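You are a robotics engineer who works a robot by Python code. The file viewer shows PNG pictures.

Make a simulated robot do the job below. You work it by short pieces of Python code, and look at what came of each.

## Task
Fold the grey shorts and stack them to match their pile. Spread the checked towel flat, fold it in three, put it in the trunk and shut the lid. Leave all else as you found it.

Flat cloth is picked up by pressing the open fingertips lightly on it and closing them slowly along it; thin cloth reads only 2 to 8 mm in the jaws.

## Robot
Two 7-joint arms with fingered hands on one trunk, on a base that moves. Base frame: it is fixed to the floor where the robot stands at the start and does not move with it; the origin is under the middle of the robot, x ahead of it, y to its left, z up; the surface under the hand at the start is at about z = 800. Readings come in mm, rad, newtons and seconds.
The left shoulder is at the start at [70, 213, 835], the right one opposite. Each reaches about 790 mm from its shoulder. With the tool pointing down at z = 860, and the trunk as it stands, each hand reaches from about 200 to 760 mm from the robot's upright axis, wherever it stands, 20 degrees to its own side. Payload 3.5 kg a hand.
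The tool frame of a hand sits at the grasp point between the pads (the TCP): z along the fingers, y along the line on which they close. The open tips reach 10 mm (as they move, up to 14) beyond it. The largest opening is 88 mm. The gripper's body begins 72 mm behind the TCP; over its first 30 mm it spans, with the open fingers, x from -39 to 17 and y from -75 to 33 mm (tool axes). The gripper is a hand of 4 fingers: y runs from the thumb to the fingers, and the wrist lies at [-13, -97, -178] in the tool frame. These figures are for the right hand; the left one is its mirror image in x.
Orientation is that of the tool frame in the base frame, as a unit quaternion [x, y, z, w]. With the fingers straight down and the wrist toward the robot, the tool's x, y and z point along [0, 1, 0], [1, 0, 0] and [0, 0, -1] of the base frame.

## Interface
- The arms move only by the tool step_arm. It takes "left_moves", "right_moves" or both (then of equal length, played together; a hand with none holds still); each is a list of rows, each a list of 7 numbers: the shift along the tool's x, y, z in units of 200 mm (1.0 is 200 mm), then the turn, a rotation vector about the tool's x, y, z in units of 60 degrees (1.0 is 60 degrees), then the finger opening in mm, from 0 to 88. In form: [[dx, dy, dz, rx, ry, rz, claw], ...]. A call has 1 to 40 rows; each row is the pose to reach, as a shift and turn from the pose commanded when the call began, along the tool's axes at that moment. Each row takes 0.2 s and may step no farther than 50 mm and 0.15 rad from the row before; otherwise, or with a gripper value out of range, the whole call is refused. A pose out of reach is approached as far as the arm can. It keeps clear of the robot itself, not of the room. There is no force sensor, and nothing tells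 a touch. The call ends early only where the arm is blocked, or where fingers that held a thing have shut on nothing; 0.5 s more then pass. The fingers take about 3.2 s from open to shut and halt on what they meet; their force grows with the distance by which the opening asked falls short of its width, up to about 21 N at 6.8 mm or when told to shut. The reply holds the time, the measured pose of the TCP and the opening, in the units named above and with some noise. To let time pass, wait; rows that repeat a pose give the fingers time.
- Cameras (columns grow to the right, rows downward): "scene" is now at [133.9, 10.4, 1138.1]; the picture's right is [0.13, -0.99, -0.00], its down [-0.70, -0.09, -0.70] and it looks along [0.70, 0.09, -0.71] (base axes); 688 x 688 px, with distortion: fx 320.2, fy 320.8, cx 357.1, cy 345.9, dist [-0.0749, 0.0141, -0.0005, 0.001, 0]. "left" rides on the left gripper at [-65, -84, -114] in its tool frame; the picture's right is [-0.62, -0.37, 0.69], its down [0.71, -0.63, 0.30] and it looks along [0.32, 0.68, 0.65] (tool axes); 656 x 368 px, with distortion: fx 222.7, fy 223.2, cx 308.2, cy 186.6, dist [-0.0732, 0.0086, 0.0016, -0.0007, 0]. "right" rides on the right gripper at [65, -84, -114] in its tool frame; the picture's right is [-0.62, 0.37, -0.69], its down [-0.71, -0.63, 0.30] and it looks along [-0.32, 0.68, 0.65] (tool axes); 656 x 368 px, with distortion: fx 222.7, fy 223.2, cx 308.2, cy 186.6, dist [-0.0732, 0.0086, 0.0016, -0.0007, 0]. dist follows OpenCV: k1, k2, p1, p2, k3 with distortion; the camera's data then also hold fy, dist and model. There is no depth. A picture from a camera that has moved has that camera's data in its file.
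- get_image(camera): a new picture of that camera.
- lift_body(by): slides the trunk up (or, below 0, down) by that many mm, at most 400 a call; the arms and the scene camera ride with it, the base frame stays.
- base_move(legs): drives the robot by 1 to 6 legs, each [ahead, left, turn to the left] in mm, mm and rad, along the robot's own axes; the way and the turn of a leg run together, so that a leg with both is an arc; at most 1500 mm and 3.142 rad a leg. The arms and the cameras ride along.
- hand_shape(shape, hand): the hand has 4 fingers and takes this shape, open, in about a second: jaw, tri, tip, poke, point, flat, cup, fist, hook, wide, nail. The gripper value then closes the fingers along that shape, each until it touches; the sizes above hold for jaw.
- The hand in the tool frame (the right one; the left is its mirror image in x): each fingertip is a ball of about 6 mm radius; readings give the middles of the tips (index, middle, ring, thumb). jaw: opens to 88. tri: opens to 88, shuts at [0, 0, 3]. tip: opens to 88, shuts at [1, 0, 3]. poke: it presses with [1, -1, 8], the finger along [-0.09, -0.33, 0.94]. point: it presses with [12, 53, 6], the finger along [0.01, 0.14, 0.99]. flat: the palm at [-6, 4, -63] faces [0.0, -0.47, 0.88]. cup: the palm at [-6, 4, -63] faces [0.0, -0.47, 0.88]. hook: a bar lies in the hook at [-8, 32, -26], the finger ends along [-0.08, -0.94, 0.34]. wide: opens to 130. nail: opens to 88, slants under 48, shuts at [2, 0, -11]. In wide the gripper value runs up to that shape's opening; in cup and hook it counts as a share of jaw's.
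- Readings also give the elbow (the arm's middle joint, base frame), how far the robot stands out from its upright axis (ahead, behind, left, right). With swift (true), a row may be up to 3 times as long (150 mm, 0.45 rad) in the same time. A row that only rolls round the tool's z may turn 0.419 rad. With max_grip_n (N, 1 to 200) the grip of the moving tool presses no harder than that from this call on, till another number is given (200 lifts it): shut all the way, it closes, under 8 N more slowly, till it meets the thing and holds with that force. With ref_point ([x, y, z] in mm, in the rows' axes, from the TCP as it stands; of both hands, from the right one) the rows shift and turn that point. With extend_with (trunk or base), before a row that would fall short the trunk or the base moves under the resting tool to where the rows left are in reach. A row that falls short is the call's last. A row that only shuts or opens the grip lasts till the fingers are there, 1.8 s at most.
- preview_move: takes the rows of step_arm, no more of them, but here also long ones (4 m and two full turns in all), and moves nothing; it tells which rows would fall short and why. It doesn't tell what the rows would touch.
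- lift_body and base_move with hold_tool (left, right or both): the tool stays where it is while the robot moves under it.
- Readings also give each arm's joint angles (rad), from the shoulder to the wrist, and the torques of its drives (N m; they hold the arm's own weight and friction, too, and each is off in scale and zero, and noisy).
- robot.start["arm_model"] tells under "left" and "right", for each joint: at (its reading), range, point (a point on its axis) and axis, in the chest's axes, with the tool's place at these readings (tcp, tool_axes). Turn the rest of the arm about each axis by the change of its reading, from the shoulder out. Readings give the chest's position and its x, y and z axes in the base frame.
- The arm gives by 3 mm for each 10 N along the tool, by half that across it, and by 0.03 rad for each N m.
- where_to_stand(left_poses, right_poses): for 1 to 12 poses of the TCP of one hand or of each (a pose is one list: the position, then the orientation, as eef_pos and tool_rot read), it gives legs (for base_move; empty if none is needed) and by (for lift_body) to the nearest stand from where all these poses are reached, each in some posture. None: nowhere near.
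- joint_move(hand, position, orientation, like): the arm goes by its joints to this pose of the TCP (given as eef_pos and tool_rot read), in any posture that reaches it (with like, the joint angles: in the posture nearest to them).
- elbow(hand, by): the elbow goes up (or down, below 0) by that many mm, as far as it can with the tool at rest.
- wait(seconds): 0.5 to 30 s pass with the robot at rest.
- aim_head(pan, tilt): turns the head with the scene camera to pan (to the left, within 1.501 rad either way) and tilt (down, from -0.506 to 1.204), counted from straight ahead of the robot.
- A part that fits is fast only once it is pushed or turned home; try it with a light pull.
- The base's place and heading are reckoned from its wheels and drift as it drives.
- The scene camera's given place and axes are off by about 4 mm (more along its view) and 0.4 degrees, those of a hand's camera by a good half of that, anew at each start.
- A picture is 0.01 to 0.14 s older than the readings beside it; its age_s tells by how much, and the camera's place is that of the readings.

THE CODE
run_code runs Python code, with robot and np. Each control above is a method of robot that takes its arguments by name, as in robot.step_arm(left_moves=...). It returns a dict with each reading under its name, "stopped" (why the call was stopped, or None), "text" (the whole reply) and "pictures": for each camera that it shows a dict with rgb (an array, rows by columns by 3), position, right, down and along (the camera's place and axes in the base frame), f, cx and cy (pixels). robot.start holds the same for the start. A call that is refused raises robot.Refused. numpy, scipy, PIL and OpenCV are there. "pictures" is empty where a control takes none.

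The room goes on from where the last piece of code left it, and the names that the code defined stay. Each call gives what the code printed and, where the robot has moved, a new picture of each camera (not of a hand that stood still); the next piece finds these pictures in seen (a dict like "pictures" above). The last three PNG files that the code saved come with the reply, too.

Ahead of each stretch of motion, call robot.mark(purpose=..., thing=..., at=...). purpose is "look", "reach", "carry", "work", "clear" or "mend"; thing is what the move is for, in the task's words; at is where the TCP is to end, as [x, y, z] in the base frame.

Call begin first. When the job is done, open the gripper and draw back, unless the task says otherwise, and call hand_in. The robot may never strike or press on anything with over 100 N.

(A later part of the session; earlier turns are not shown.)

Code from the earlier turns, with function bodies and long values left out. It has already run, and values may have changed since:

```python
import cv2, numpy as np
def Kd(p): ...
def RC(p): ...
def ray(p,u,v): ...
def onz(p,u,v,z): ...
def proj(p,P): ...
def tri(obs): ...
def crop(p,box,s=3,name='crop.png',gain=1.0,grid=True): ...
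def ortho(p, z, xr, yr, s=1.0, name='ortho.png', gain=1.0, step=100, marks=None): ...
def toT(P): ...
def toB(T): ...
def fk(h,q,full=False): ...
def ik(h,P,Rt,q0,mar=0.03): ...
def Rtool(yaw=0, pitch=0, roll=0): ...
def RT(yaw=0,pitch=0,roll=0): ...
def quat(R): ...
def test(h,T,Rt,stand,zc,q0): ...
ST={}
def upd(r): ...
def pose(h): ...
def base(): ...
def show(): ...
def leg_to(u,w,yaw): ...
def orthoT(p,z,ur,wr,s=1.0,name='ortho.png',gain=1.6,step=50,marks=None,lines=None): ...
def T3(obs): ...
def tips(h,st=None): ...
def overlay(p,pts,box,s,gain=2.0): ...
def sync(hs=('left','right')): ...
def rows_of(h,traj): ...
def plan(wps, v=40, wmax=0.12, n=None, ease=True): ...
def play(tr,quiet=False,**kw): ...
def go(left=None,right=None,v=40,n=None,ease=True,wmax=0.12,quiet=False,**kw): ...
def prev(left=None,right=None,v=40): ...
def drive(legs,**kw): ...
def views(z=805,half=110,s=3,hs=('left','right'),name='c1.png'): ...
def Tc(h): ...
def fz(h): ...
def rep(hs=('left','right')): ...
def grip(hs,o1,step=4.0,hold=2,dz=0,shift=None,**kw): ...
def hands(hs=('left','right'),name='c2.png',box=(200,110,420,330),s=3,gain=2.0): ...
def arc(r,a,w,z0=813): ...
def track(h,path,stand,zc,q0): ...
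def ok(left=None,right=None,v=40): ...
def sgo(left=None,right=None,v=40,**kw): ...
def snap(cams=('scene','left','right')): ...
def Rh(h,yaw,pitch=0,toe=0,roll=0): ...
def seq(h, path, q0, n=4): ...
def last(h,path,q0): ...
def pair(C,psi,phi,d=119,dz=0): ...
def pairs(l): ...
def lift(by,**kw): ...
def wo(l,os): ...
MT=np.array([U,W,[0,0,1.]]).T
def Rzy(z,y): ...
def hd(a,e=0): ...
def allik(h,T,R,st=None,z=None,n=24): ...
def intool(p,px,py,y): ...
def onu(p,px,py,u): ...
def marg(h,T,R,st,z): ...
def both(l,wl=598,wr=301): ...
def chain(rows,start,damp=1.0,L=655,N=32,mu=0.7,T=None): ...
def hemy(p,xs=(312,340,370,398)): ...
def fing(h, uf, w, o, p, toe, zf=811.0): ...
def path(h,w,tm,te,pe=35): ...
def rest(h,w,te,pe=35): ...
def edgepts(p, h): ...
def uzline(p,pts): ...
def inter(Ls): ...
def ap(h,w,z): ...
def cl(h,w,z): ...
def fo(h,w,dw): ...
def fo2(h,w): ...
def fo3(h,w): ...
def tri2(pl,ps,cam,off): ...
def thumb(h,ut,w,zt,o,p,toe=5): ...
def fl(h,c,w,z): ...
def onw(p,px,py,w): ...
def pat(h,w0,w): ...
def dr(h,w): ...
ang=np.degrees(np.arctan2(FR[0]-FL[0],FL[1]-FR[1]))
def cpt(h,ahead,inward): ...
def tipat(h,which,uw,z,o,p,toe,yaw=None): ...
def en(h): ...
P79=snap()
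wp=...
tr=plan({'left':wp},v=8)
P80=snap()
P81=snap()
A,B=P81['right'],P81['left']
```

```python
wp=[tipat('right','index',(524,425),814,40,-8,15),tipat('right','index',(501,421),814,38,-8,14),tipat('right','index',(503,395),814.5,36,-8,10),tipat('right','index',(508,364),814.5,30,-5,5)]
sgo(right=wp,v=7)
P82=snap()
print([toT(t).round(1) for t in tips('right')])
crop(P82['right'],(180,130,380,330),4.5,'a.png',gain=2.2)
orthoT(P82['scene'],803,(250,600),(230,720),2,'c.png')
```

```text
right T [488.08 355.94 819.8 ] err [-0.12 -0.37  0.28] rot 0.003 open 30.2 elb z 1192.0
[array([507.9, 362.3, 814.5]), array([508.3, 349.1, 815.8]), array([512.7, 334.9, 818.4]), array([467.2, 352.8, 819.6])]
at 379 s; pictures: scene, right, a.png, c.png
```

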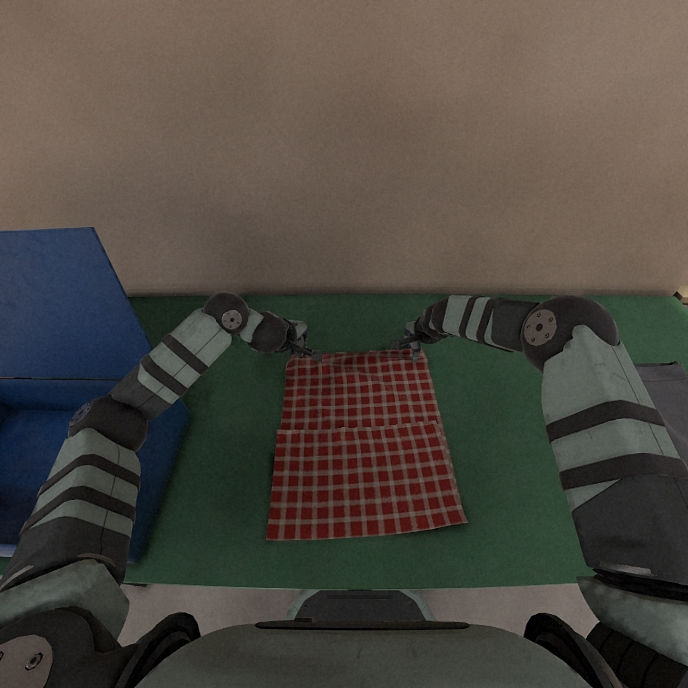

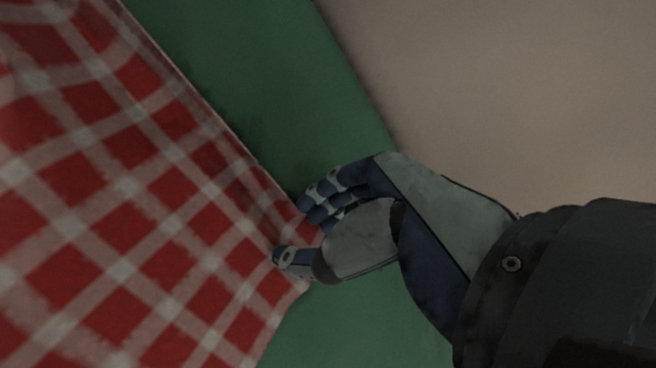

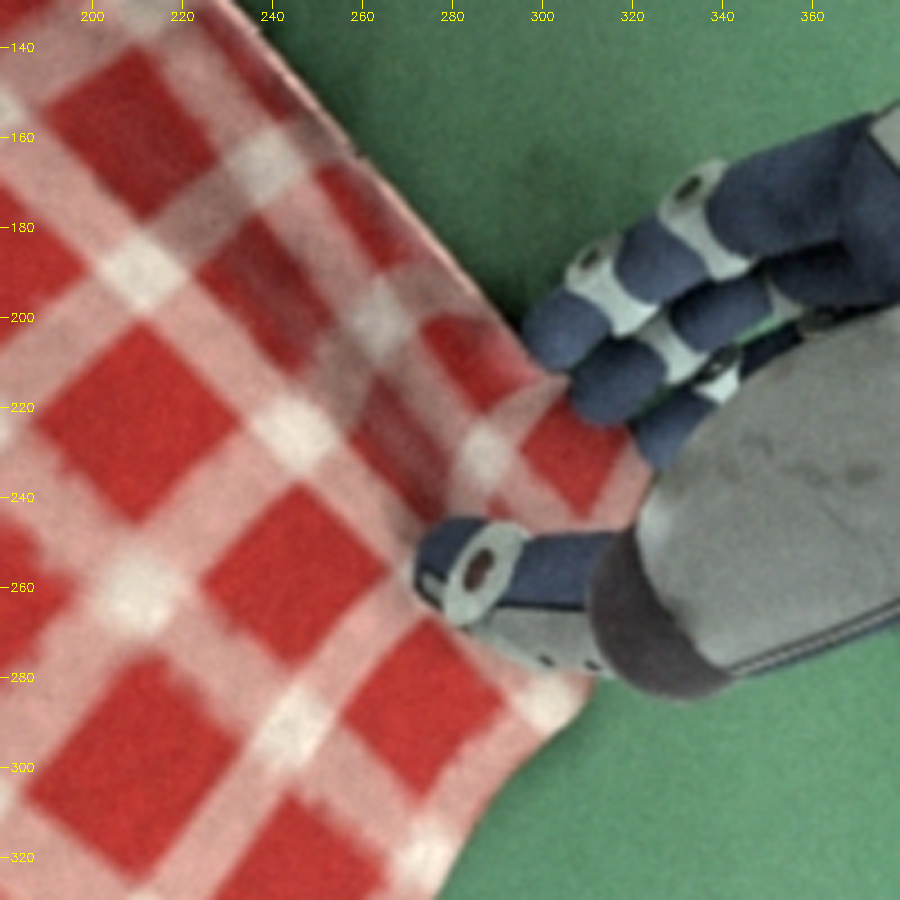

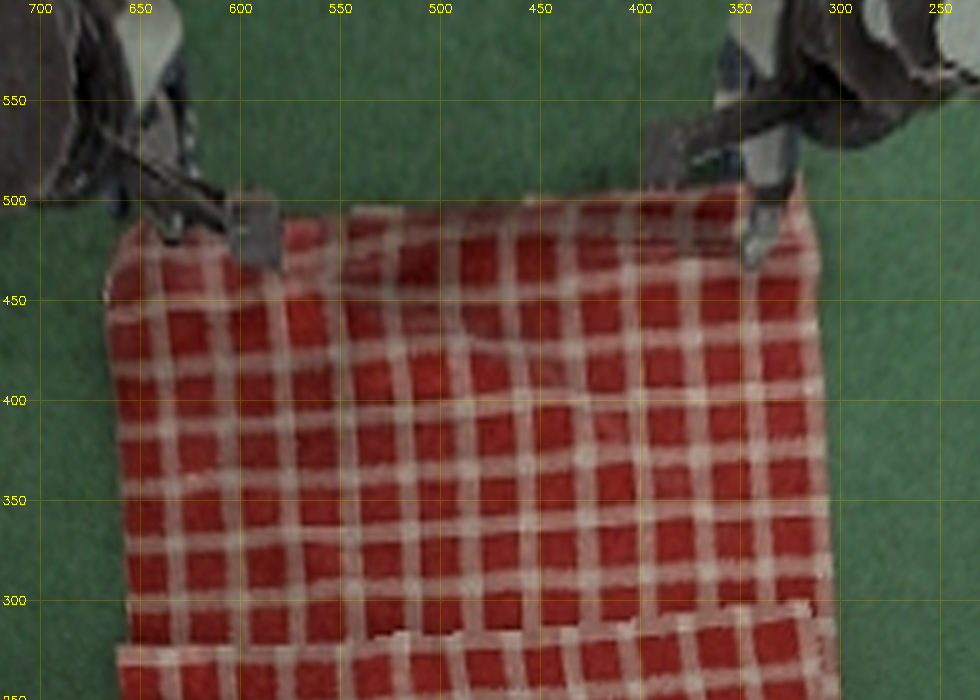

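```python
A=P82['right'];print(toT(A['position']))
def chainpt(p,q,P0,L):
    c=toT(p['position']);d=toT(onz(p,*q,800))-c;d/=np.linalg.norm(d);b=(P0-c)@d;disc=L*L-np.sum((P0-c)**2)+b*b
    return [c+d*(b+s*np.sqrt(max(disc,0))) for s in(-1,1)],disc
for name,qs in[('col1',[(245,290),(270,253),(287,231),(301,215)]),('col2',[(210,262),(246,225),(263,200),(280,188)]),('col3',[(168,230),(211,190),(238,166),(255,158)]),('side',[(274,322),(302,286),(305,255),(323,235)])]:
    P0=toT(onz(A,*qs[0],804.5));out=[P0.round(1)]
    print(name,'start',P0.round(1))
    P1=chainpt(A,qs[1],P0,30)[0];print('  s2',np.round(P1,1).tolist())
    Pa=P1[0] if abs(P1[0][2]-806)<abs(P1[1][2]-806) else P1[1]
    P2=chainpt(A,qs[2],Pa,30)[0];print('  s1',np.round(P2,1).tolist())
    for Pb in P2: print('     hem',np.round(chainpt(A,qs[3],Pb,24)[0],1).tolist())
crop(A,(240,160,340,260),9,'a.png',gain=2.4)
crop(P82['left'],(400,0,530,110),7,'b.png',gain=2.4)
```

```text
[408.18 409.95 940.3 ]
col1 start [441.7 349.8 804.5]
  s2 [[460.2, 361.3, 825.1], [471.4, 350.9, 800.3]]
  s1 [[476.9, 362.9, 827.2], [499.4, 347.4, 790.1]]
     hem [[476.1, 371.8, 849.5], [499.0, 359.0, 818.9]]
     hem [[504.2, 356.1, 812.0], [523.1, 345.5, 786.8]]
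col2 start [438.  377.6 804.5]
  s2 [[460.4, 382.9, 823.9], [467.9, 378.9, 807.0]]
  s1 [[472.2, 388.9, 835.0], [495.8, 381.1, 796.1]]
     hem [[468.9, 392.3, 858.5], [493.7, 385.1, 825.1]]
     hem [[497.6, 383.9, 819.9], [519.0, 377.7, 791.0]]
col3 start [433.3 406.  804.5]
  s2 [[460.8, 409.5, 816.2], [460.8, 409.5, 816.2]]
  s1 [[466.2, 411.3, 845.6], [489.5, 411.9, 807.6]]
     hem [[460.1, 409.8, 868.8], [486.3, 409.8, 832.7]]
     hem [[487.3, 409.7, 831.4], [511.4, 409.7, 798.2]]
side start [441.1 319.7 804.5]
  s2 [[463.7, 328.5, 822.2], [471.0, 317.8, 806.6]]
  s1 [[478.2, 341.0, 824.3], [497.2, 322.2, 792.8]]
     hem [[483.4, 351.1, 845.4], [501.7, 336.8, 822.3]]
     hem [[510.6, 329.9, 811.1], [520.5, 322.2, 798.7]]
at 379 s; pictures: a.png, b.png
```

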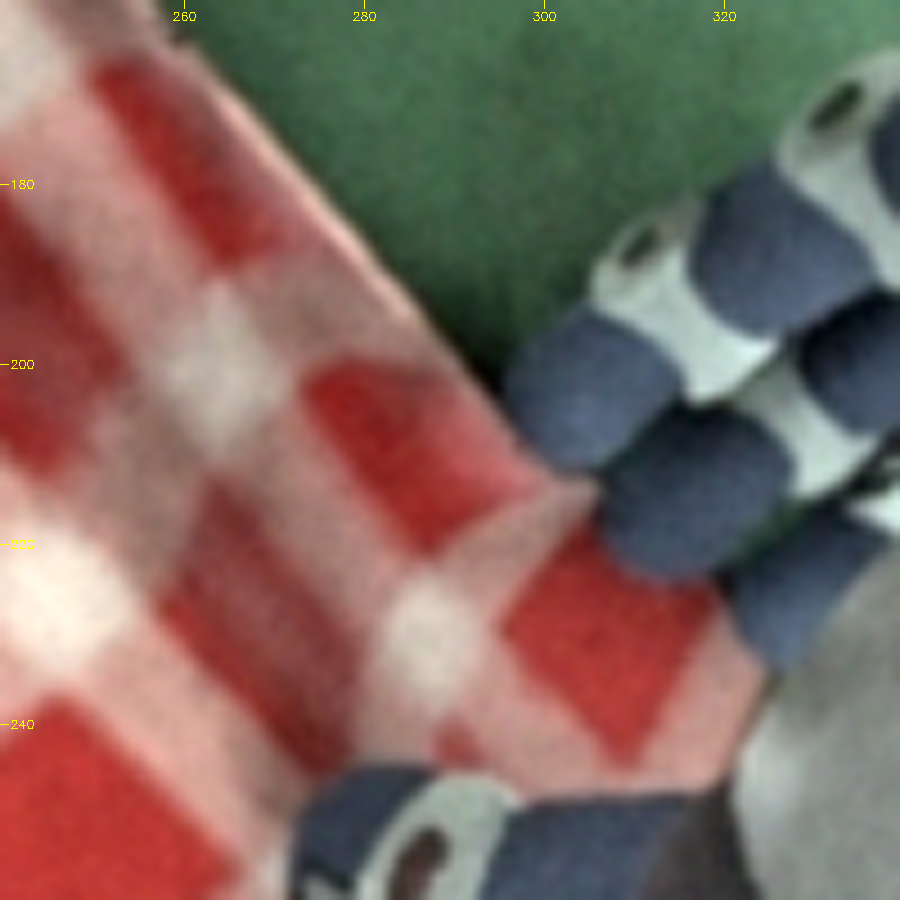

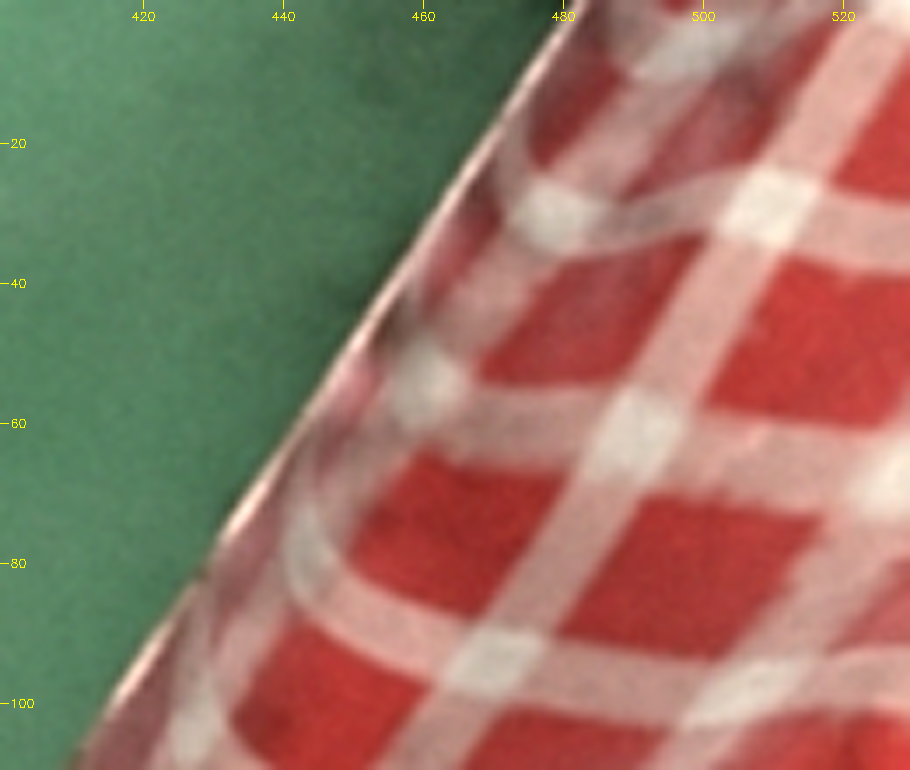

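```python
sgo(left=[([440,604,918],Rh('left',ang,5,12),0)],right=[tipat('right','index',(509,366),814,34,-8,5)],v=10)
P83=snap()
print([toT(t).round(1) for t in tips('right')])
crop(P83['right'],(180,130,380,330),4.5,'a.png',gain=2.2)
crop(P83['left'],(400,0,600,160),4.5,'b.png',gain=2.2)
orthoT(P83['scene'],803,(250,600),(230,720),2,'c.png')
```

```text
left T [440.11 603.13 917.7 ] err [ 0.11 -0.87 -0.3 ] rot 0.009 open 0.0 elb z 1084.1
right T [487.43 358.16 820.4 ] err [-0.1   0.07  0.03] rot 0.009 open 33.6 elb z 1188.1
[array([508.9, 366. , 814.5]), array([509.7, 352.1, 814.2]), array([513.9, 338.5, 816.9]), array([464.1, 355.4, 821.6])]
at 381 s; pictures: scene, right, left, a.png, b.png, c.png
```

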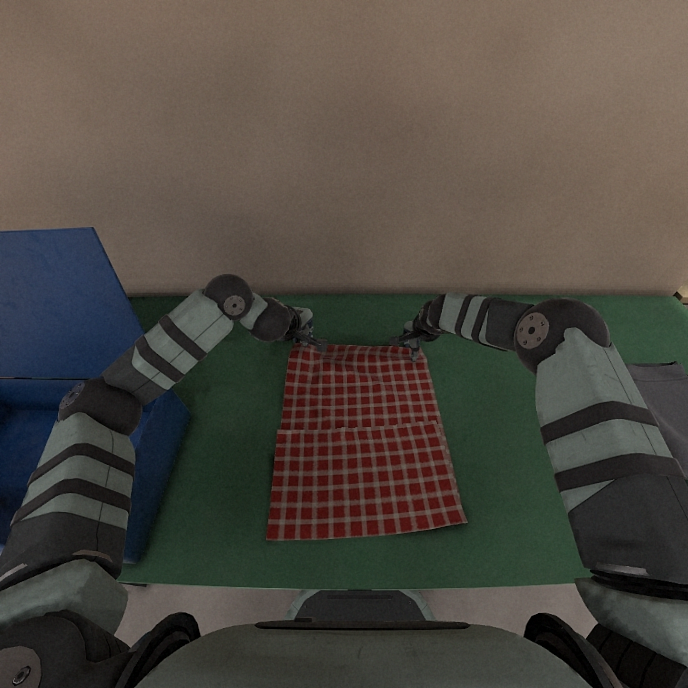

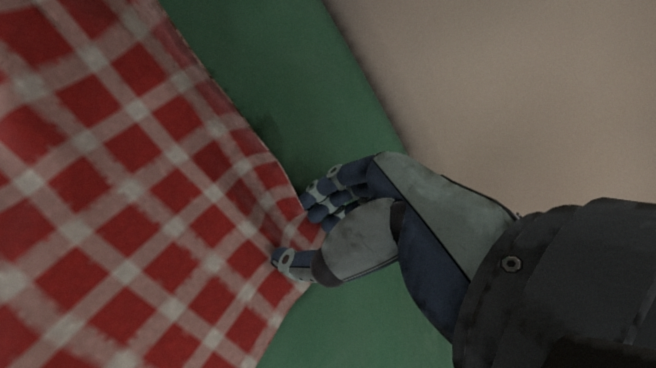

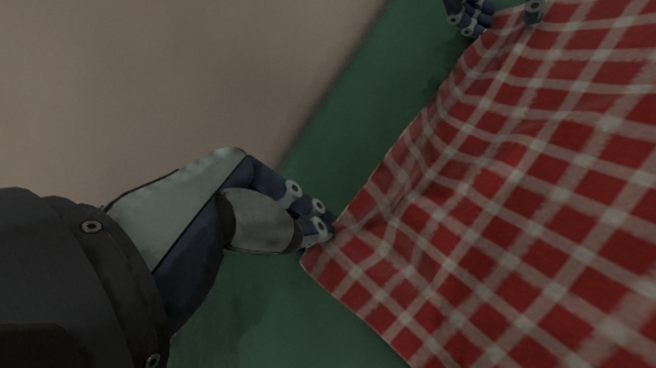

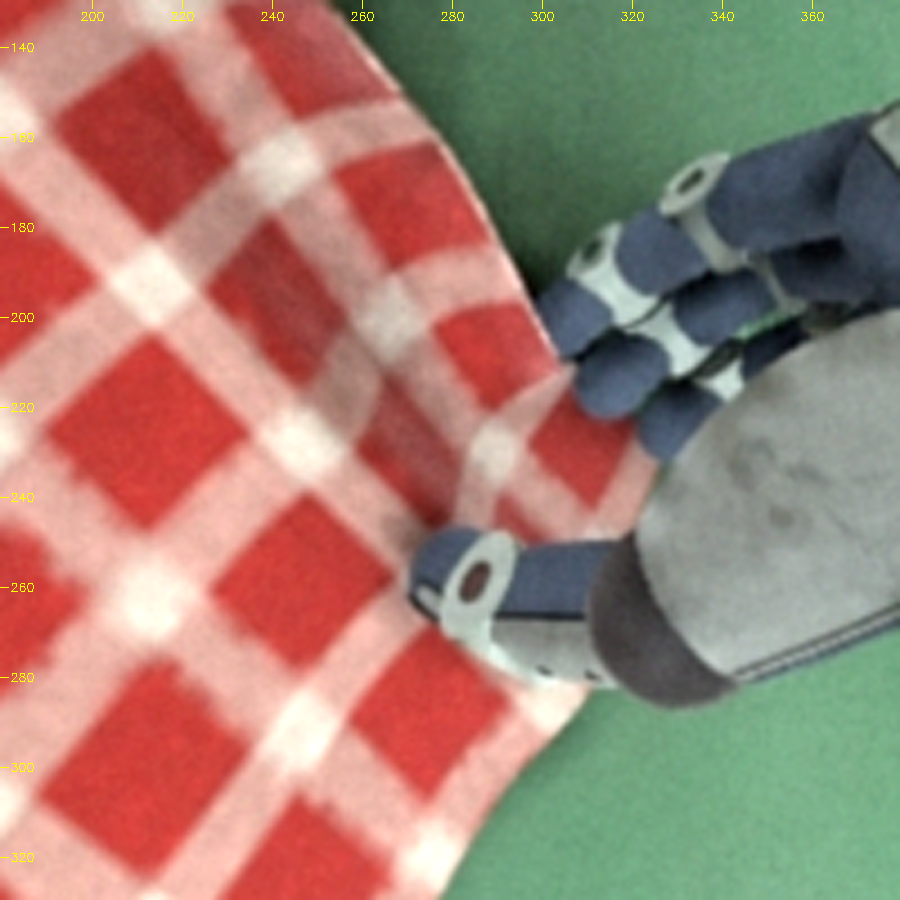

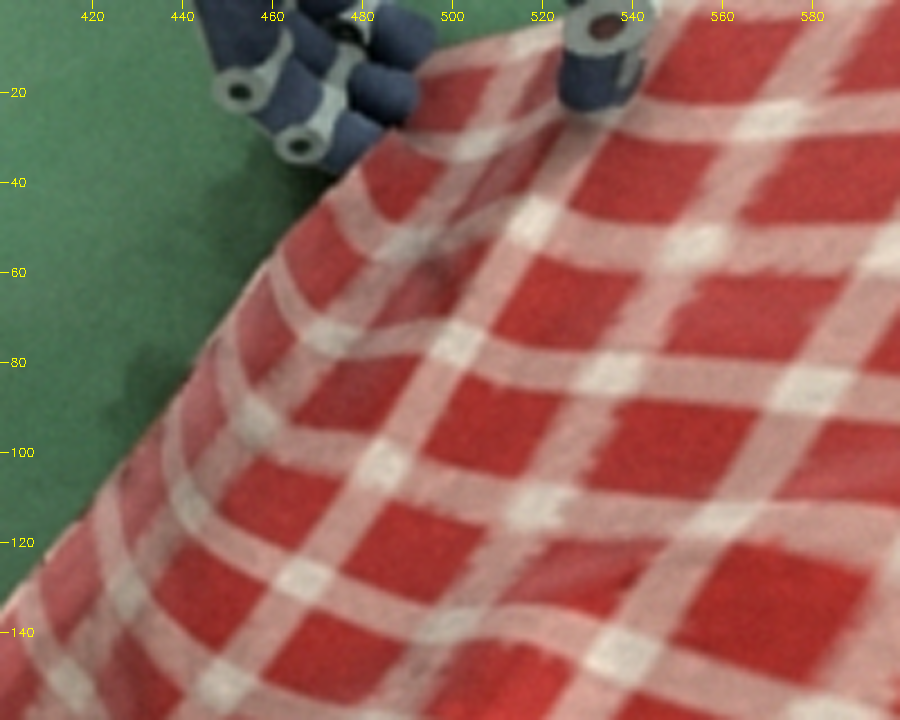

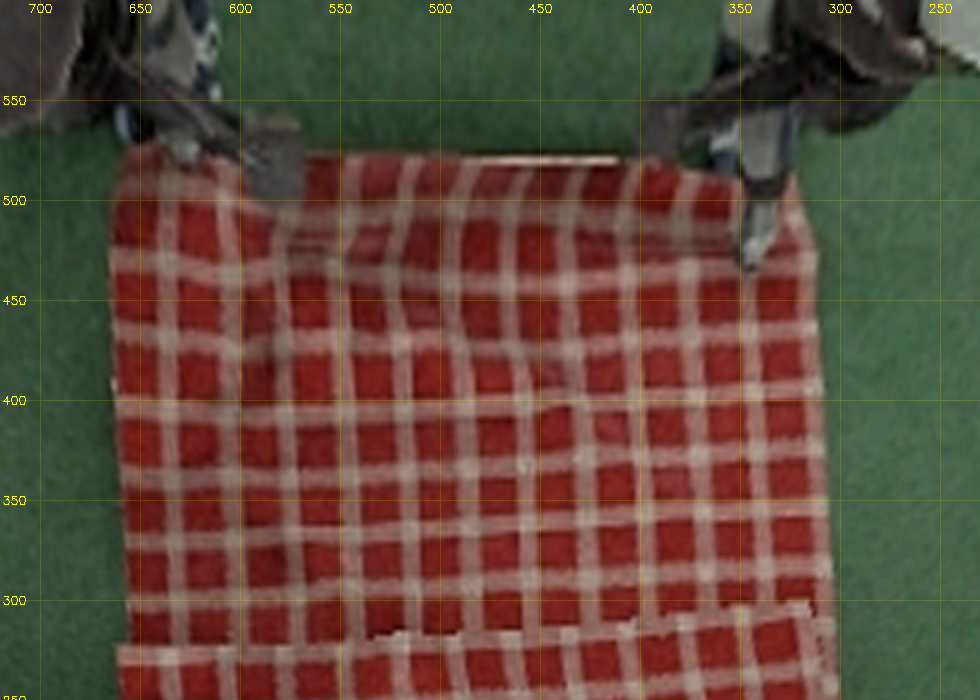

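```python
robot.mark(purpose='mend',thing='checked towel',at=toB(tipat('right','index',(530,395),815,36,-6,4)[0]).tolist())
sgo(right=[tipat('right','index',(522,368),817,36,-7,5),tipat('right','index',(532,392),816,36,-6,4)],v=8)
P84=snap()
A,B=P84['right'],P84['left']
crop(A,(180,100,380,330),4,'a.png',gain=2.2)
crop(B,(400,0,600,160),4.5,'b.png',gain=2.2)
orthoT(P84['scene'],803,(250,600),(230,720),2,'c.png')
```

```text
right T [509.4  384.53 821.9 ] err [0.21 0.2  0.21] rot 0.006 open 35.0 elb z 1166.8
at 382 s; pictures: scene, right, a.png, b.png, c.png
```

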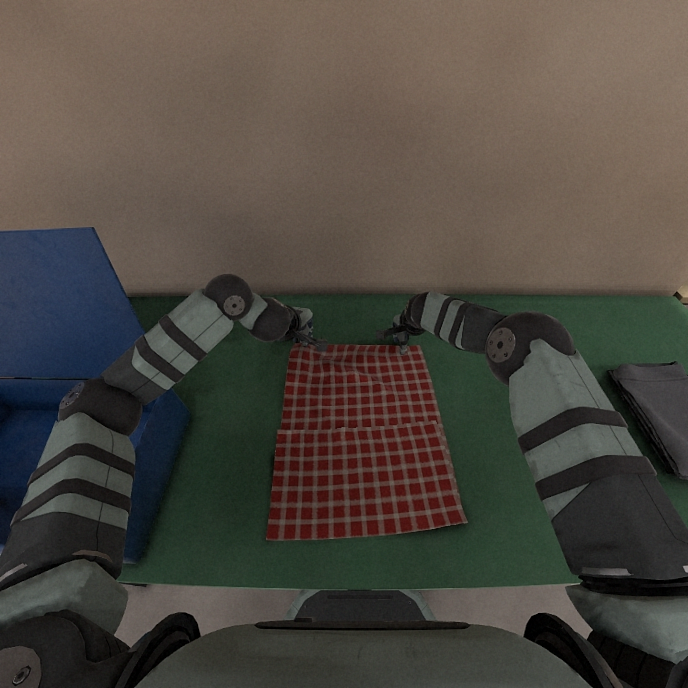

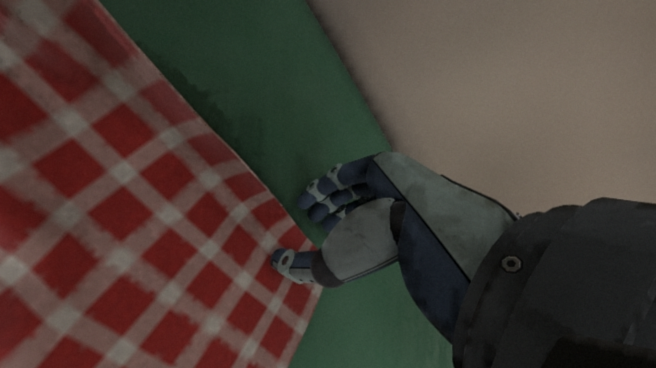

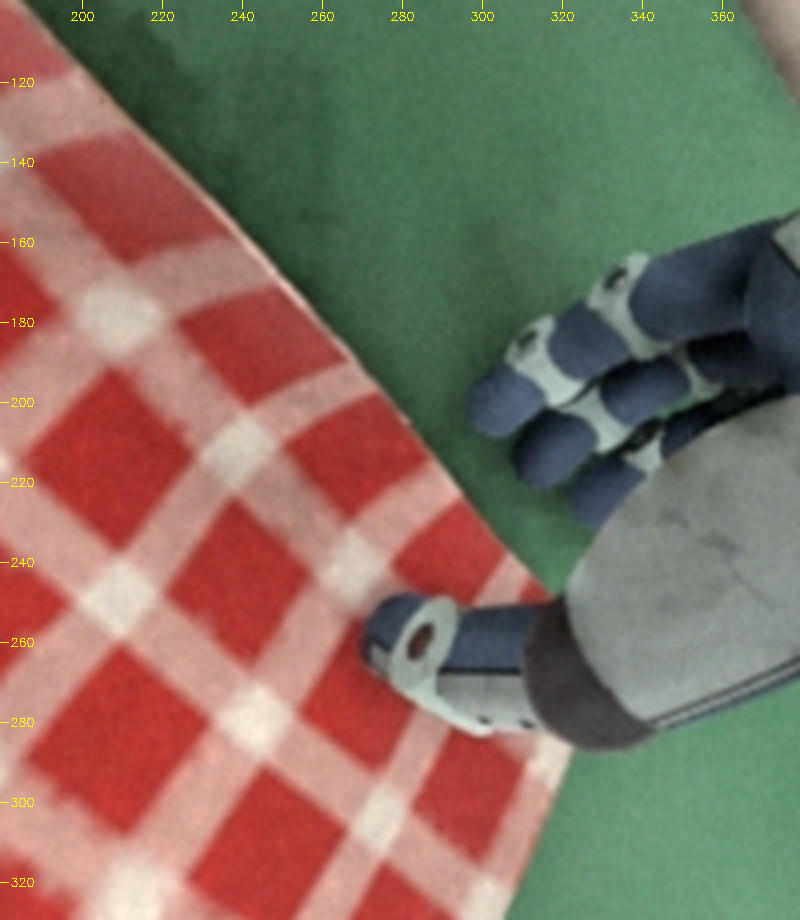

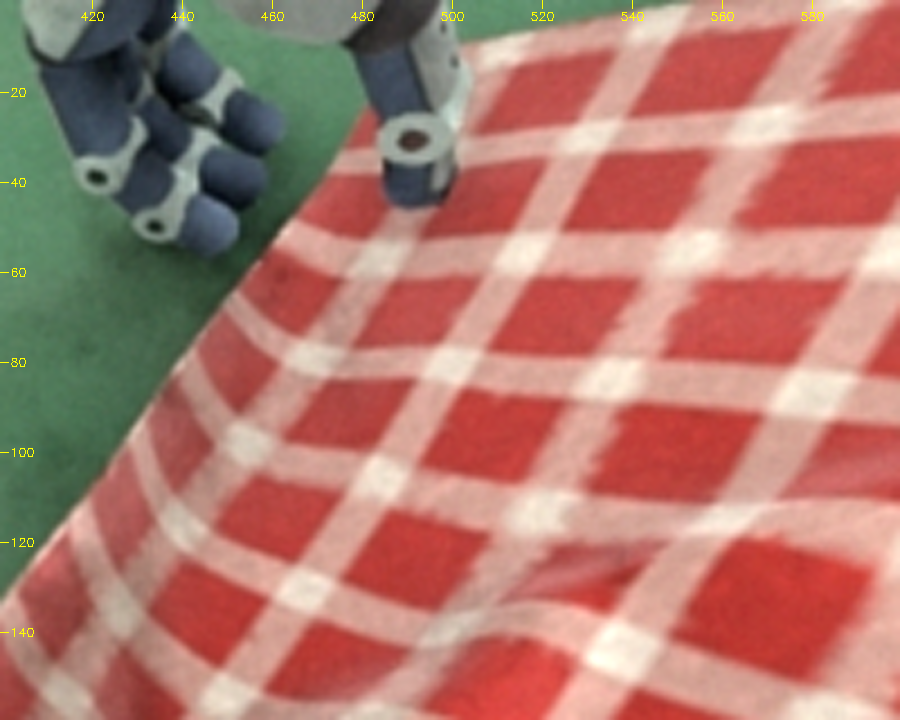

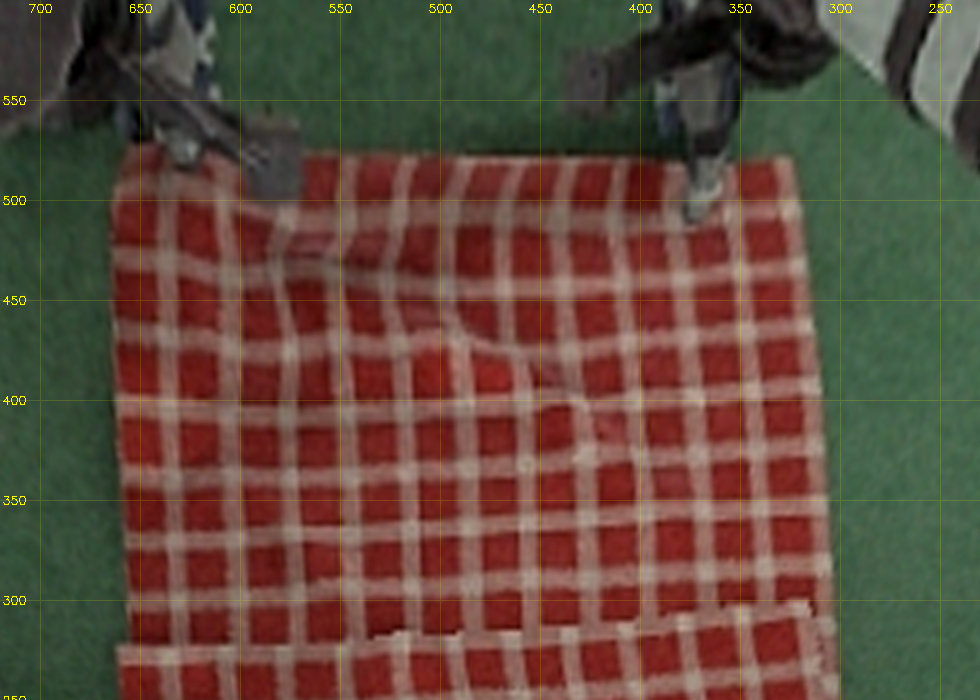

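```python
for n,a,b in[('hem1',(310,242),(474,35)),('hem2',(291,219),(463,51)),('hem3',(270,193),(451,66)),('hem4',(245,165),(440,82)),('s1 c2',(268,242),(483,57)),('s1 c3',(239,212),(469,79)),('s1 c4',(209,178),(454,98)),('s2 c2',(243,279),(515,56)),('s2 c3',(209,249),(500,80))]:
    X,e=T3([(A,*a),(B,*b)]);print(n,X.round(1),np.round(e,1))
print([toT(t).round(1) for t in tips('right')],proj(B,tips('right')).round())
print([toT(onz(A,*q,804)).round() for q in[(310,242),(321,288),(306,325),(274,304)]])
```

```text
hem1 [508.1 374.2 829. ] [1.1 1.1]
hem2 [506.  395.8 831. ] [0.9 0.9]
hem3 [502.4 418.1 836.3] [1.2 1.2]
hem4 [498.9 439.1 839.3] [1.3 1.3]
s1 c2 [488.4 394.1 822. ] [0.8 0.8]
s1 c3 [487.  419.5 821.1] [0.9 0.9]
s1 c4 [484.5 444.8 825.4] [1.2 1.2]
s2 c2 [463.1 389.3 819.3] [0.3 0.3]
s2 c3 [461. 415. 819.] [0.1 0.1]
[array([532.5, 392.1, 816.3]), array([535. , 378. , 816.1]), array([535.7, 364.5, 819.4]), array([485.6, 381.7, 822.4])] [[449.  57.]
 [454.  46.]
 [460.  34.]
 [494.  46.]]
[array([523., 359., 804.]), array([505., 327., 804.]), array([476., 322., 804.]), array([470., 354., 804.])]
at 382 s; pictures: none, as the robot has not moved
```

```python
print([toT(onz(A,*q,805)).round(1) for q in[(318,290),(292,272),(268,242),(239,212),(209,178)]])
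def ringat(uw,z,o,p,toe,roll=6):
    R=Rh('right',ang,p,toe,roll);return (np.array([uw[0],uw[1],z])-MT.T@R@np.array([-23,6+o/2,0.5]),R,o)
wp=[ringat((530,393),814,36,-7,-4),ringat((516,395),813,36,-8,-5),ringat((509,395),817,36,-8,-6),ringat((503,394),814.5,36,-8,-6)]
sgo(right=wp,v=6)
P85=snap(('right','left'))
print([toT(t).round(1) for t in tips('right')])
crop(P85['right'],(180,100,380,330),4,'a.png',gain=2.2)
crop(P85['left'],(400,0,600,160),4.5,'b.png',gain=2.2)
```

```text
[array([501.3, 329.2, 805. ]), array([494.6, 357.8, 805. ]), array([495.4, 387.2, 805. ]), array([493.2, 416.4, 805. ]), array([492.2, 445. , 805. ])]
right T [480.25 418.52 821.1 ] err [-0.78  0.35  0.39] rot 0.005 open 35.0 elb z 1183.1
[array([504.2, 422.2, 815.3]), array([504. , 408. , 813.6]), array([502.2, 394.4, 815.4]), array([456.3, 420.1, 822.3])]
at 385 s; pictures: scene, right, a.png, b.png
```

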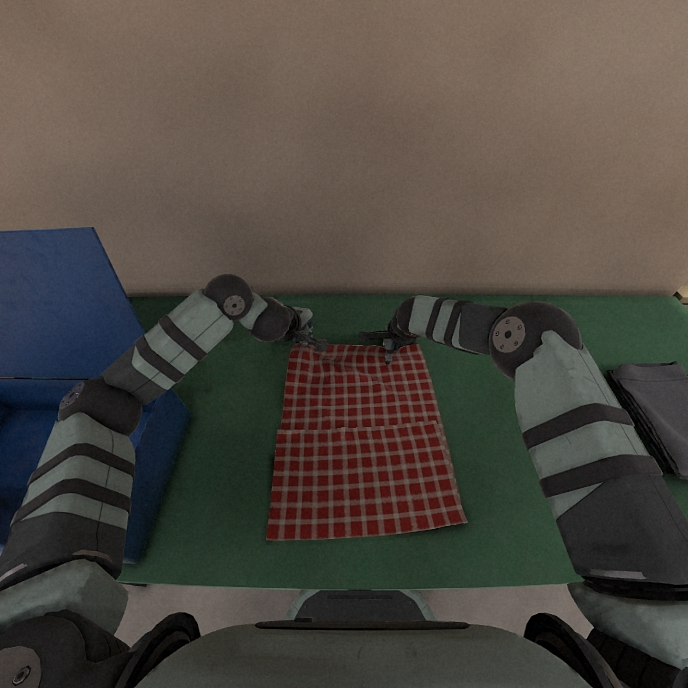

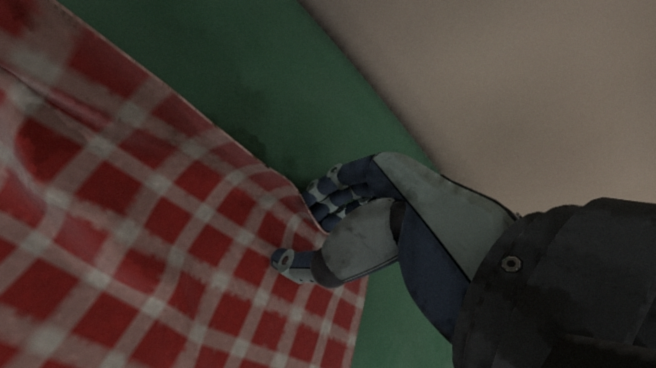

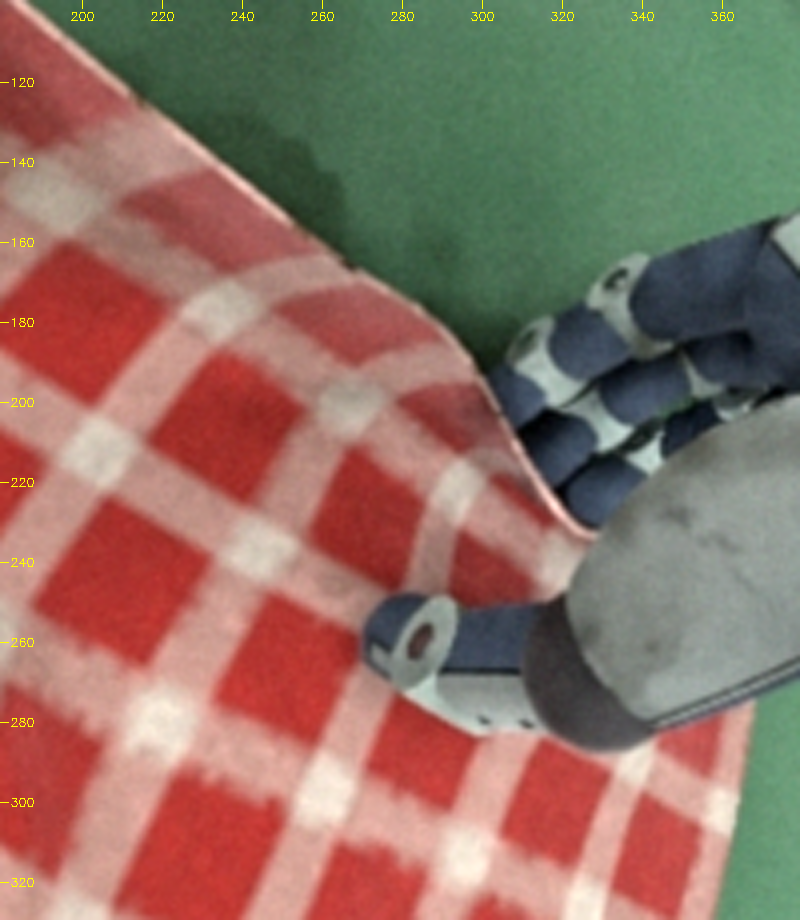

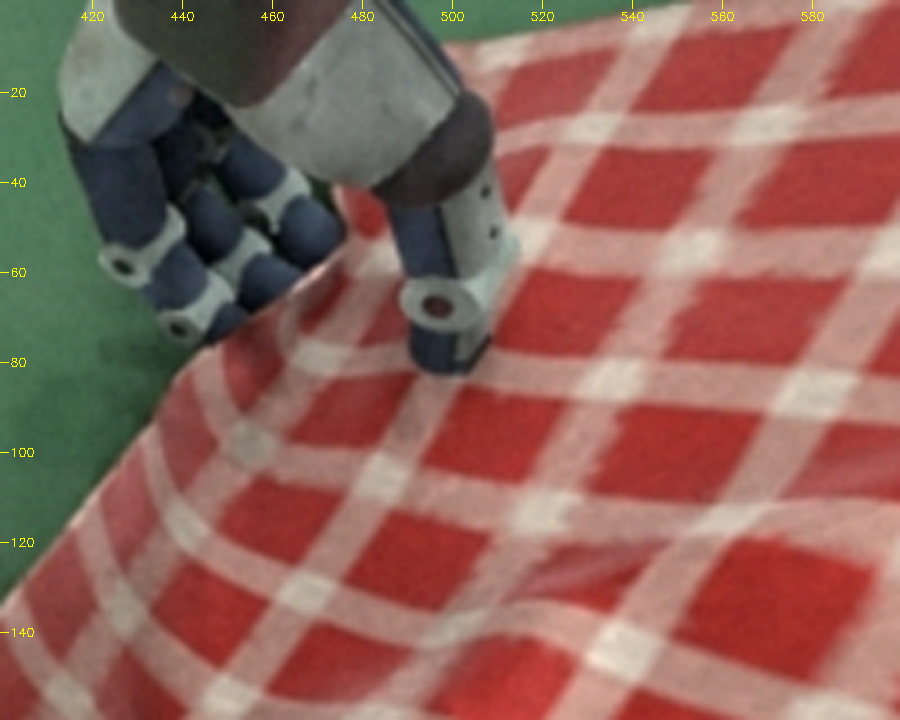

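```python
sgo(right=[ringat((502,365),815.5,34,-7,-6),ringat((505,338),814.5,28,-4,-3,4)],v=6)
P86=snap(('right','left'))
print([toT(t).round(1) for t in tips('right')])
crop(P86['right'],(180,100,380,330),4,'a.png',gain=2.2)
crop(P86['left'],(400,0,600,160),4.5,'b.png',gain=2.2)
```

```text
right T [485.18 361.14 818.4 ] err [-0.17  0.1   0.41] rot 0.001 open 28.0 elb z 1191.1
[array([504.6, 366.8, 814. ]), array([503.8, 352.3, 813.1]), array([504.8, 337.9, 815.4]), array([464. , 361.6, 817.9])]
at 387 s; pictures: scene, right, a.png, b.png
```

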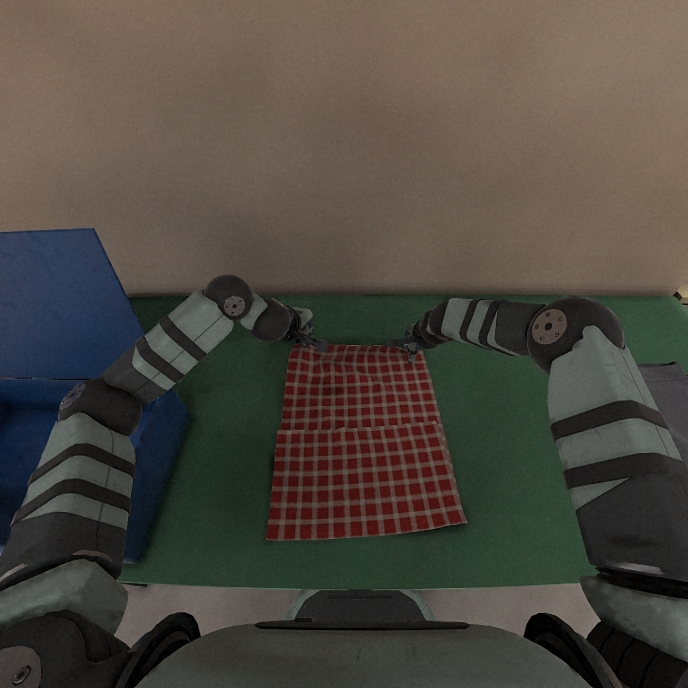

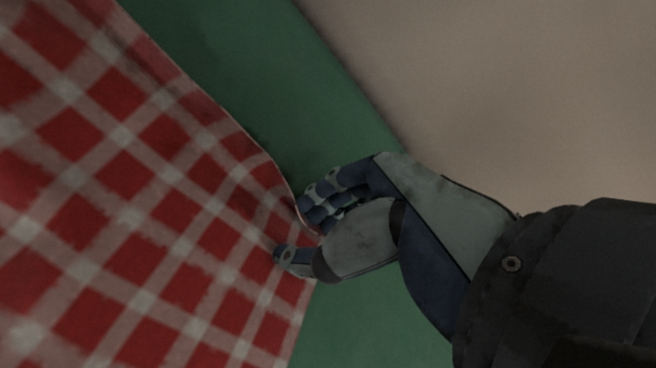

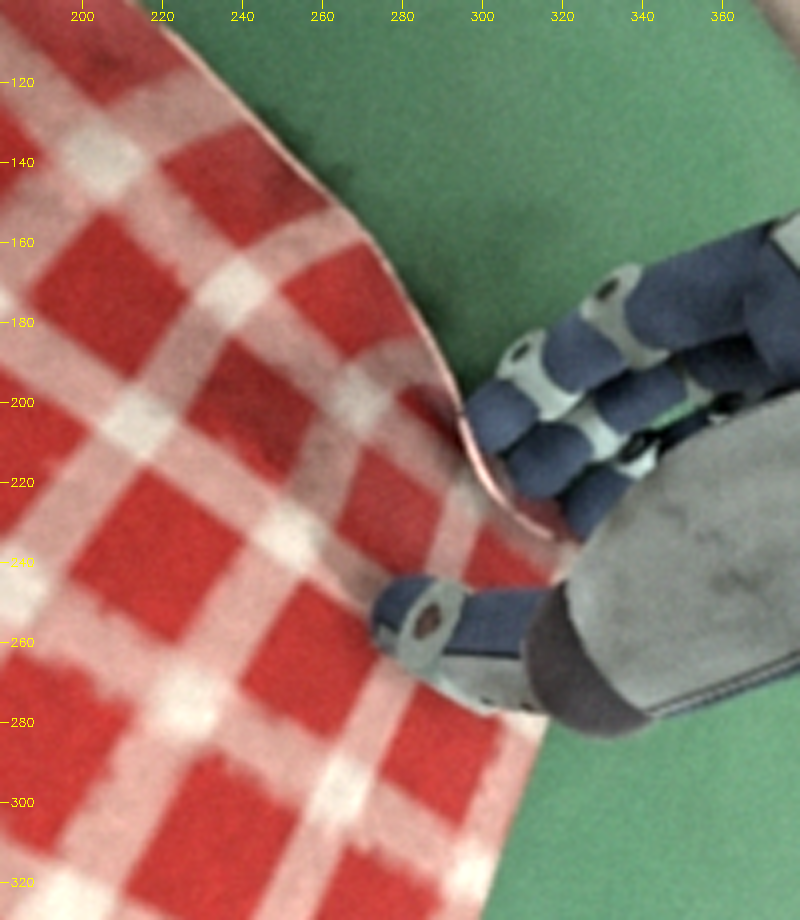

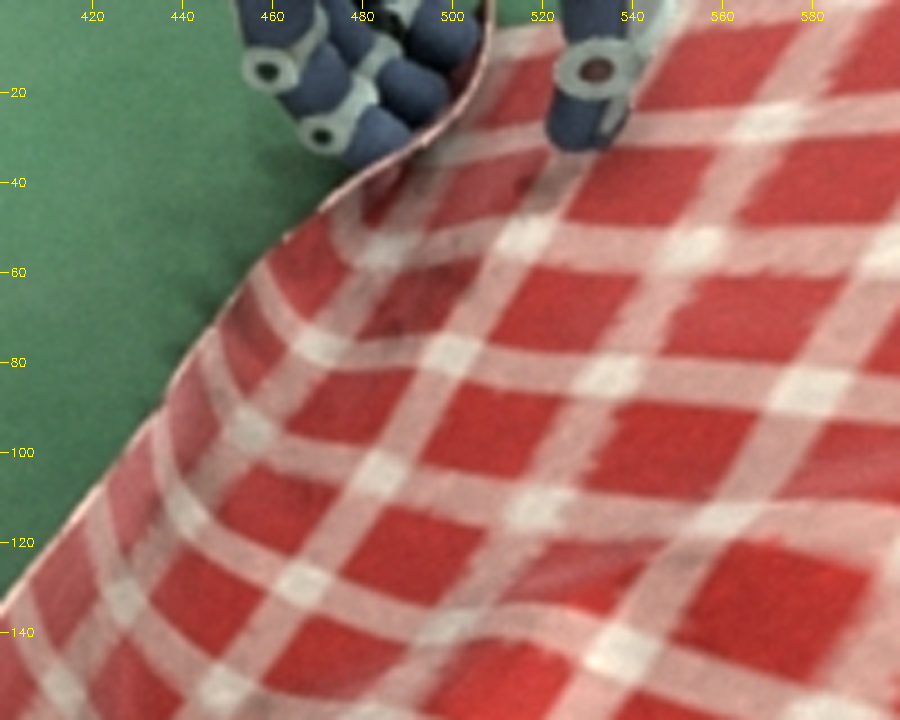

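```python
wp=[ringat((508,338),814.5,16,-3,-1,3),ringat((508,338),815,0,-1,0,2)]
tr=plan({'right':wp},v=8);tr['right']+=[tr['right'][-1]]*3
r=play(tr);rep(('right',))
P87=snap()
print([toT(t).round(1) for t in tips('right')],np.array(ST['right_fingertips']).tolist());show()
crop(P87['right'],(200,130,380,310),5,'a.png',gain=2.2)
crop(P87['left'],(270,0,560,300),3,'b.png',gain=2.2)
orthoT(P87['scene'],803,(30,600),(230,720),1.7,'c.png')
```

```text
right T [500.81 360.73 816.3 ] err [-0.17  0.06 -0.11] rot 0.007 open 0.0 elb z 1181.9
right cmd z 816.4 z 816.3 dz -0.1 tq [15.88 -1.04  2.31 -3.42 -0.36  0.32  0.02] open 0.0 tipz [4.  4.4 1.4 2.8]
[array([503.6, 365.5, 812.4]), array([501.2, 350.5, 811.5]), array([499.7, 337.9, 814. ]), array([494.7, 360.3, 813.6])] [[4.5, 3.1, 4.0], [-10.4, 0.1, 4.4], [-22.8, -2.0, 1.4], [-0.3, -6.1, 2.8]]
t 389.7 base T [-176.68  491.41] yaw -0.0 chest z 1141.3
  left [440.19 603.49 917.4 ] open 0.0 elbow [ 159.3   825.72 1084.  ] q [ 1.31  0.52  2.04  1.51  1.24  0.72 -1.08]
  right [500.81 360.73 816.3 ] open 0.0 elbow [ 190.19  263.11 1181.9 ] q [ 1.8   0.09  0.47  1.09  0.35 -0.06 -0.3 ]
at 390 s; pictures: scene, right, a.png, b.png, c.png
```

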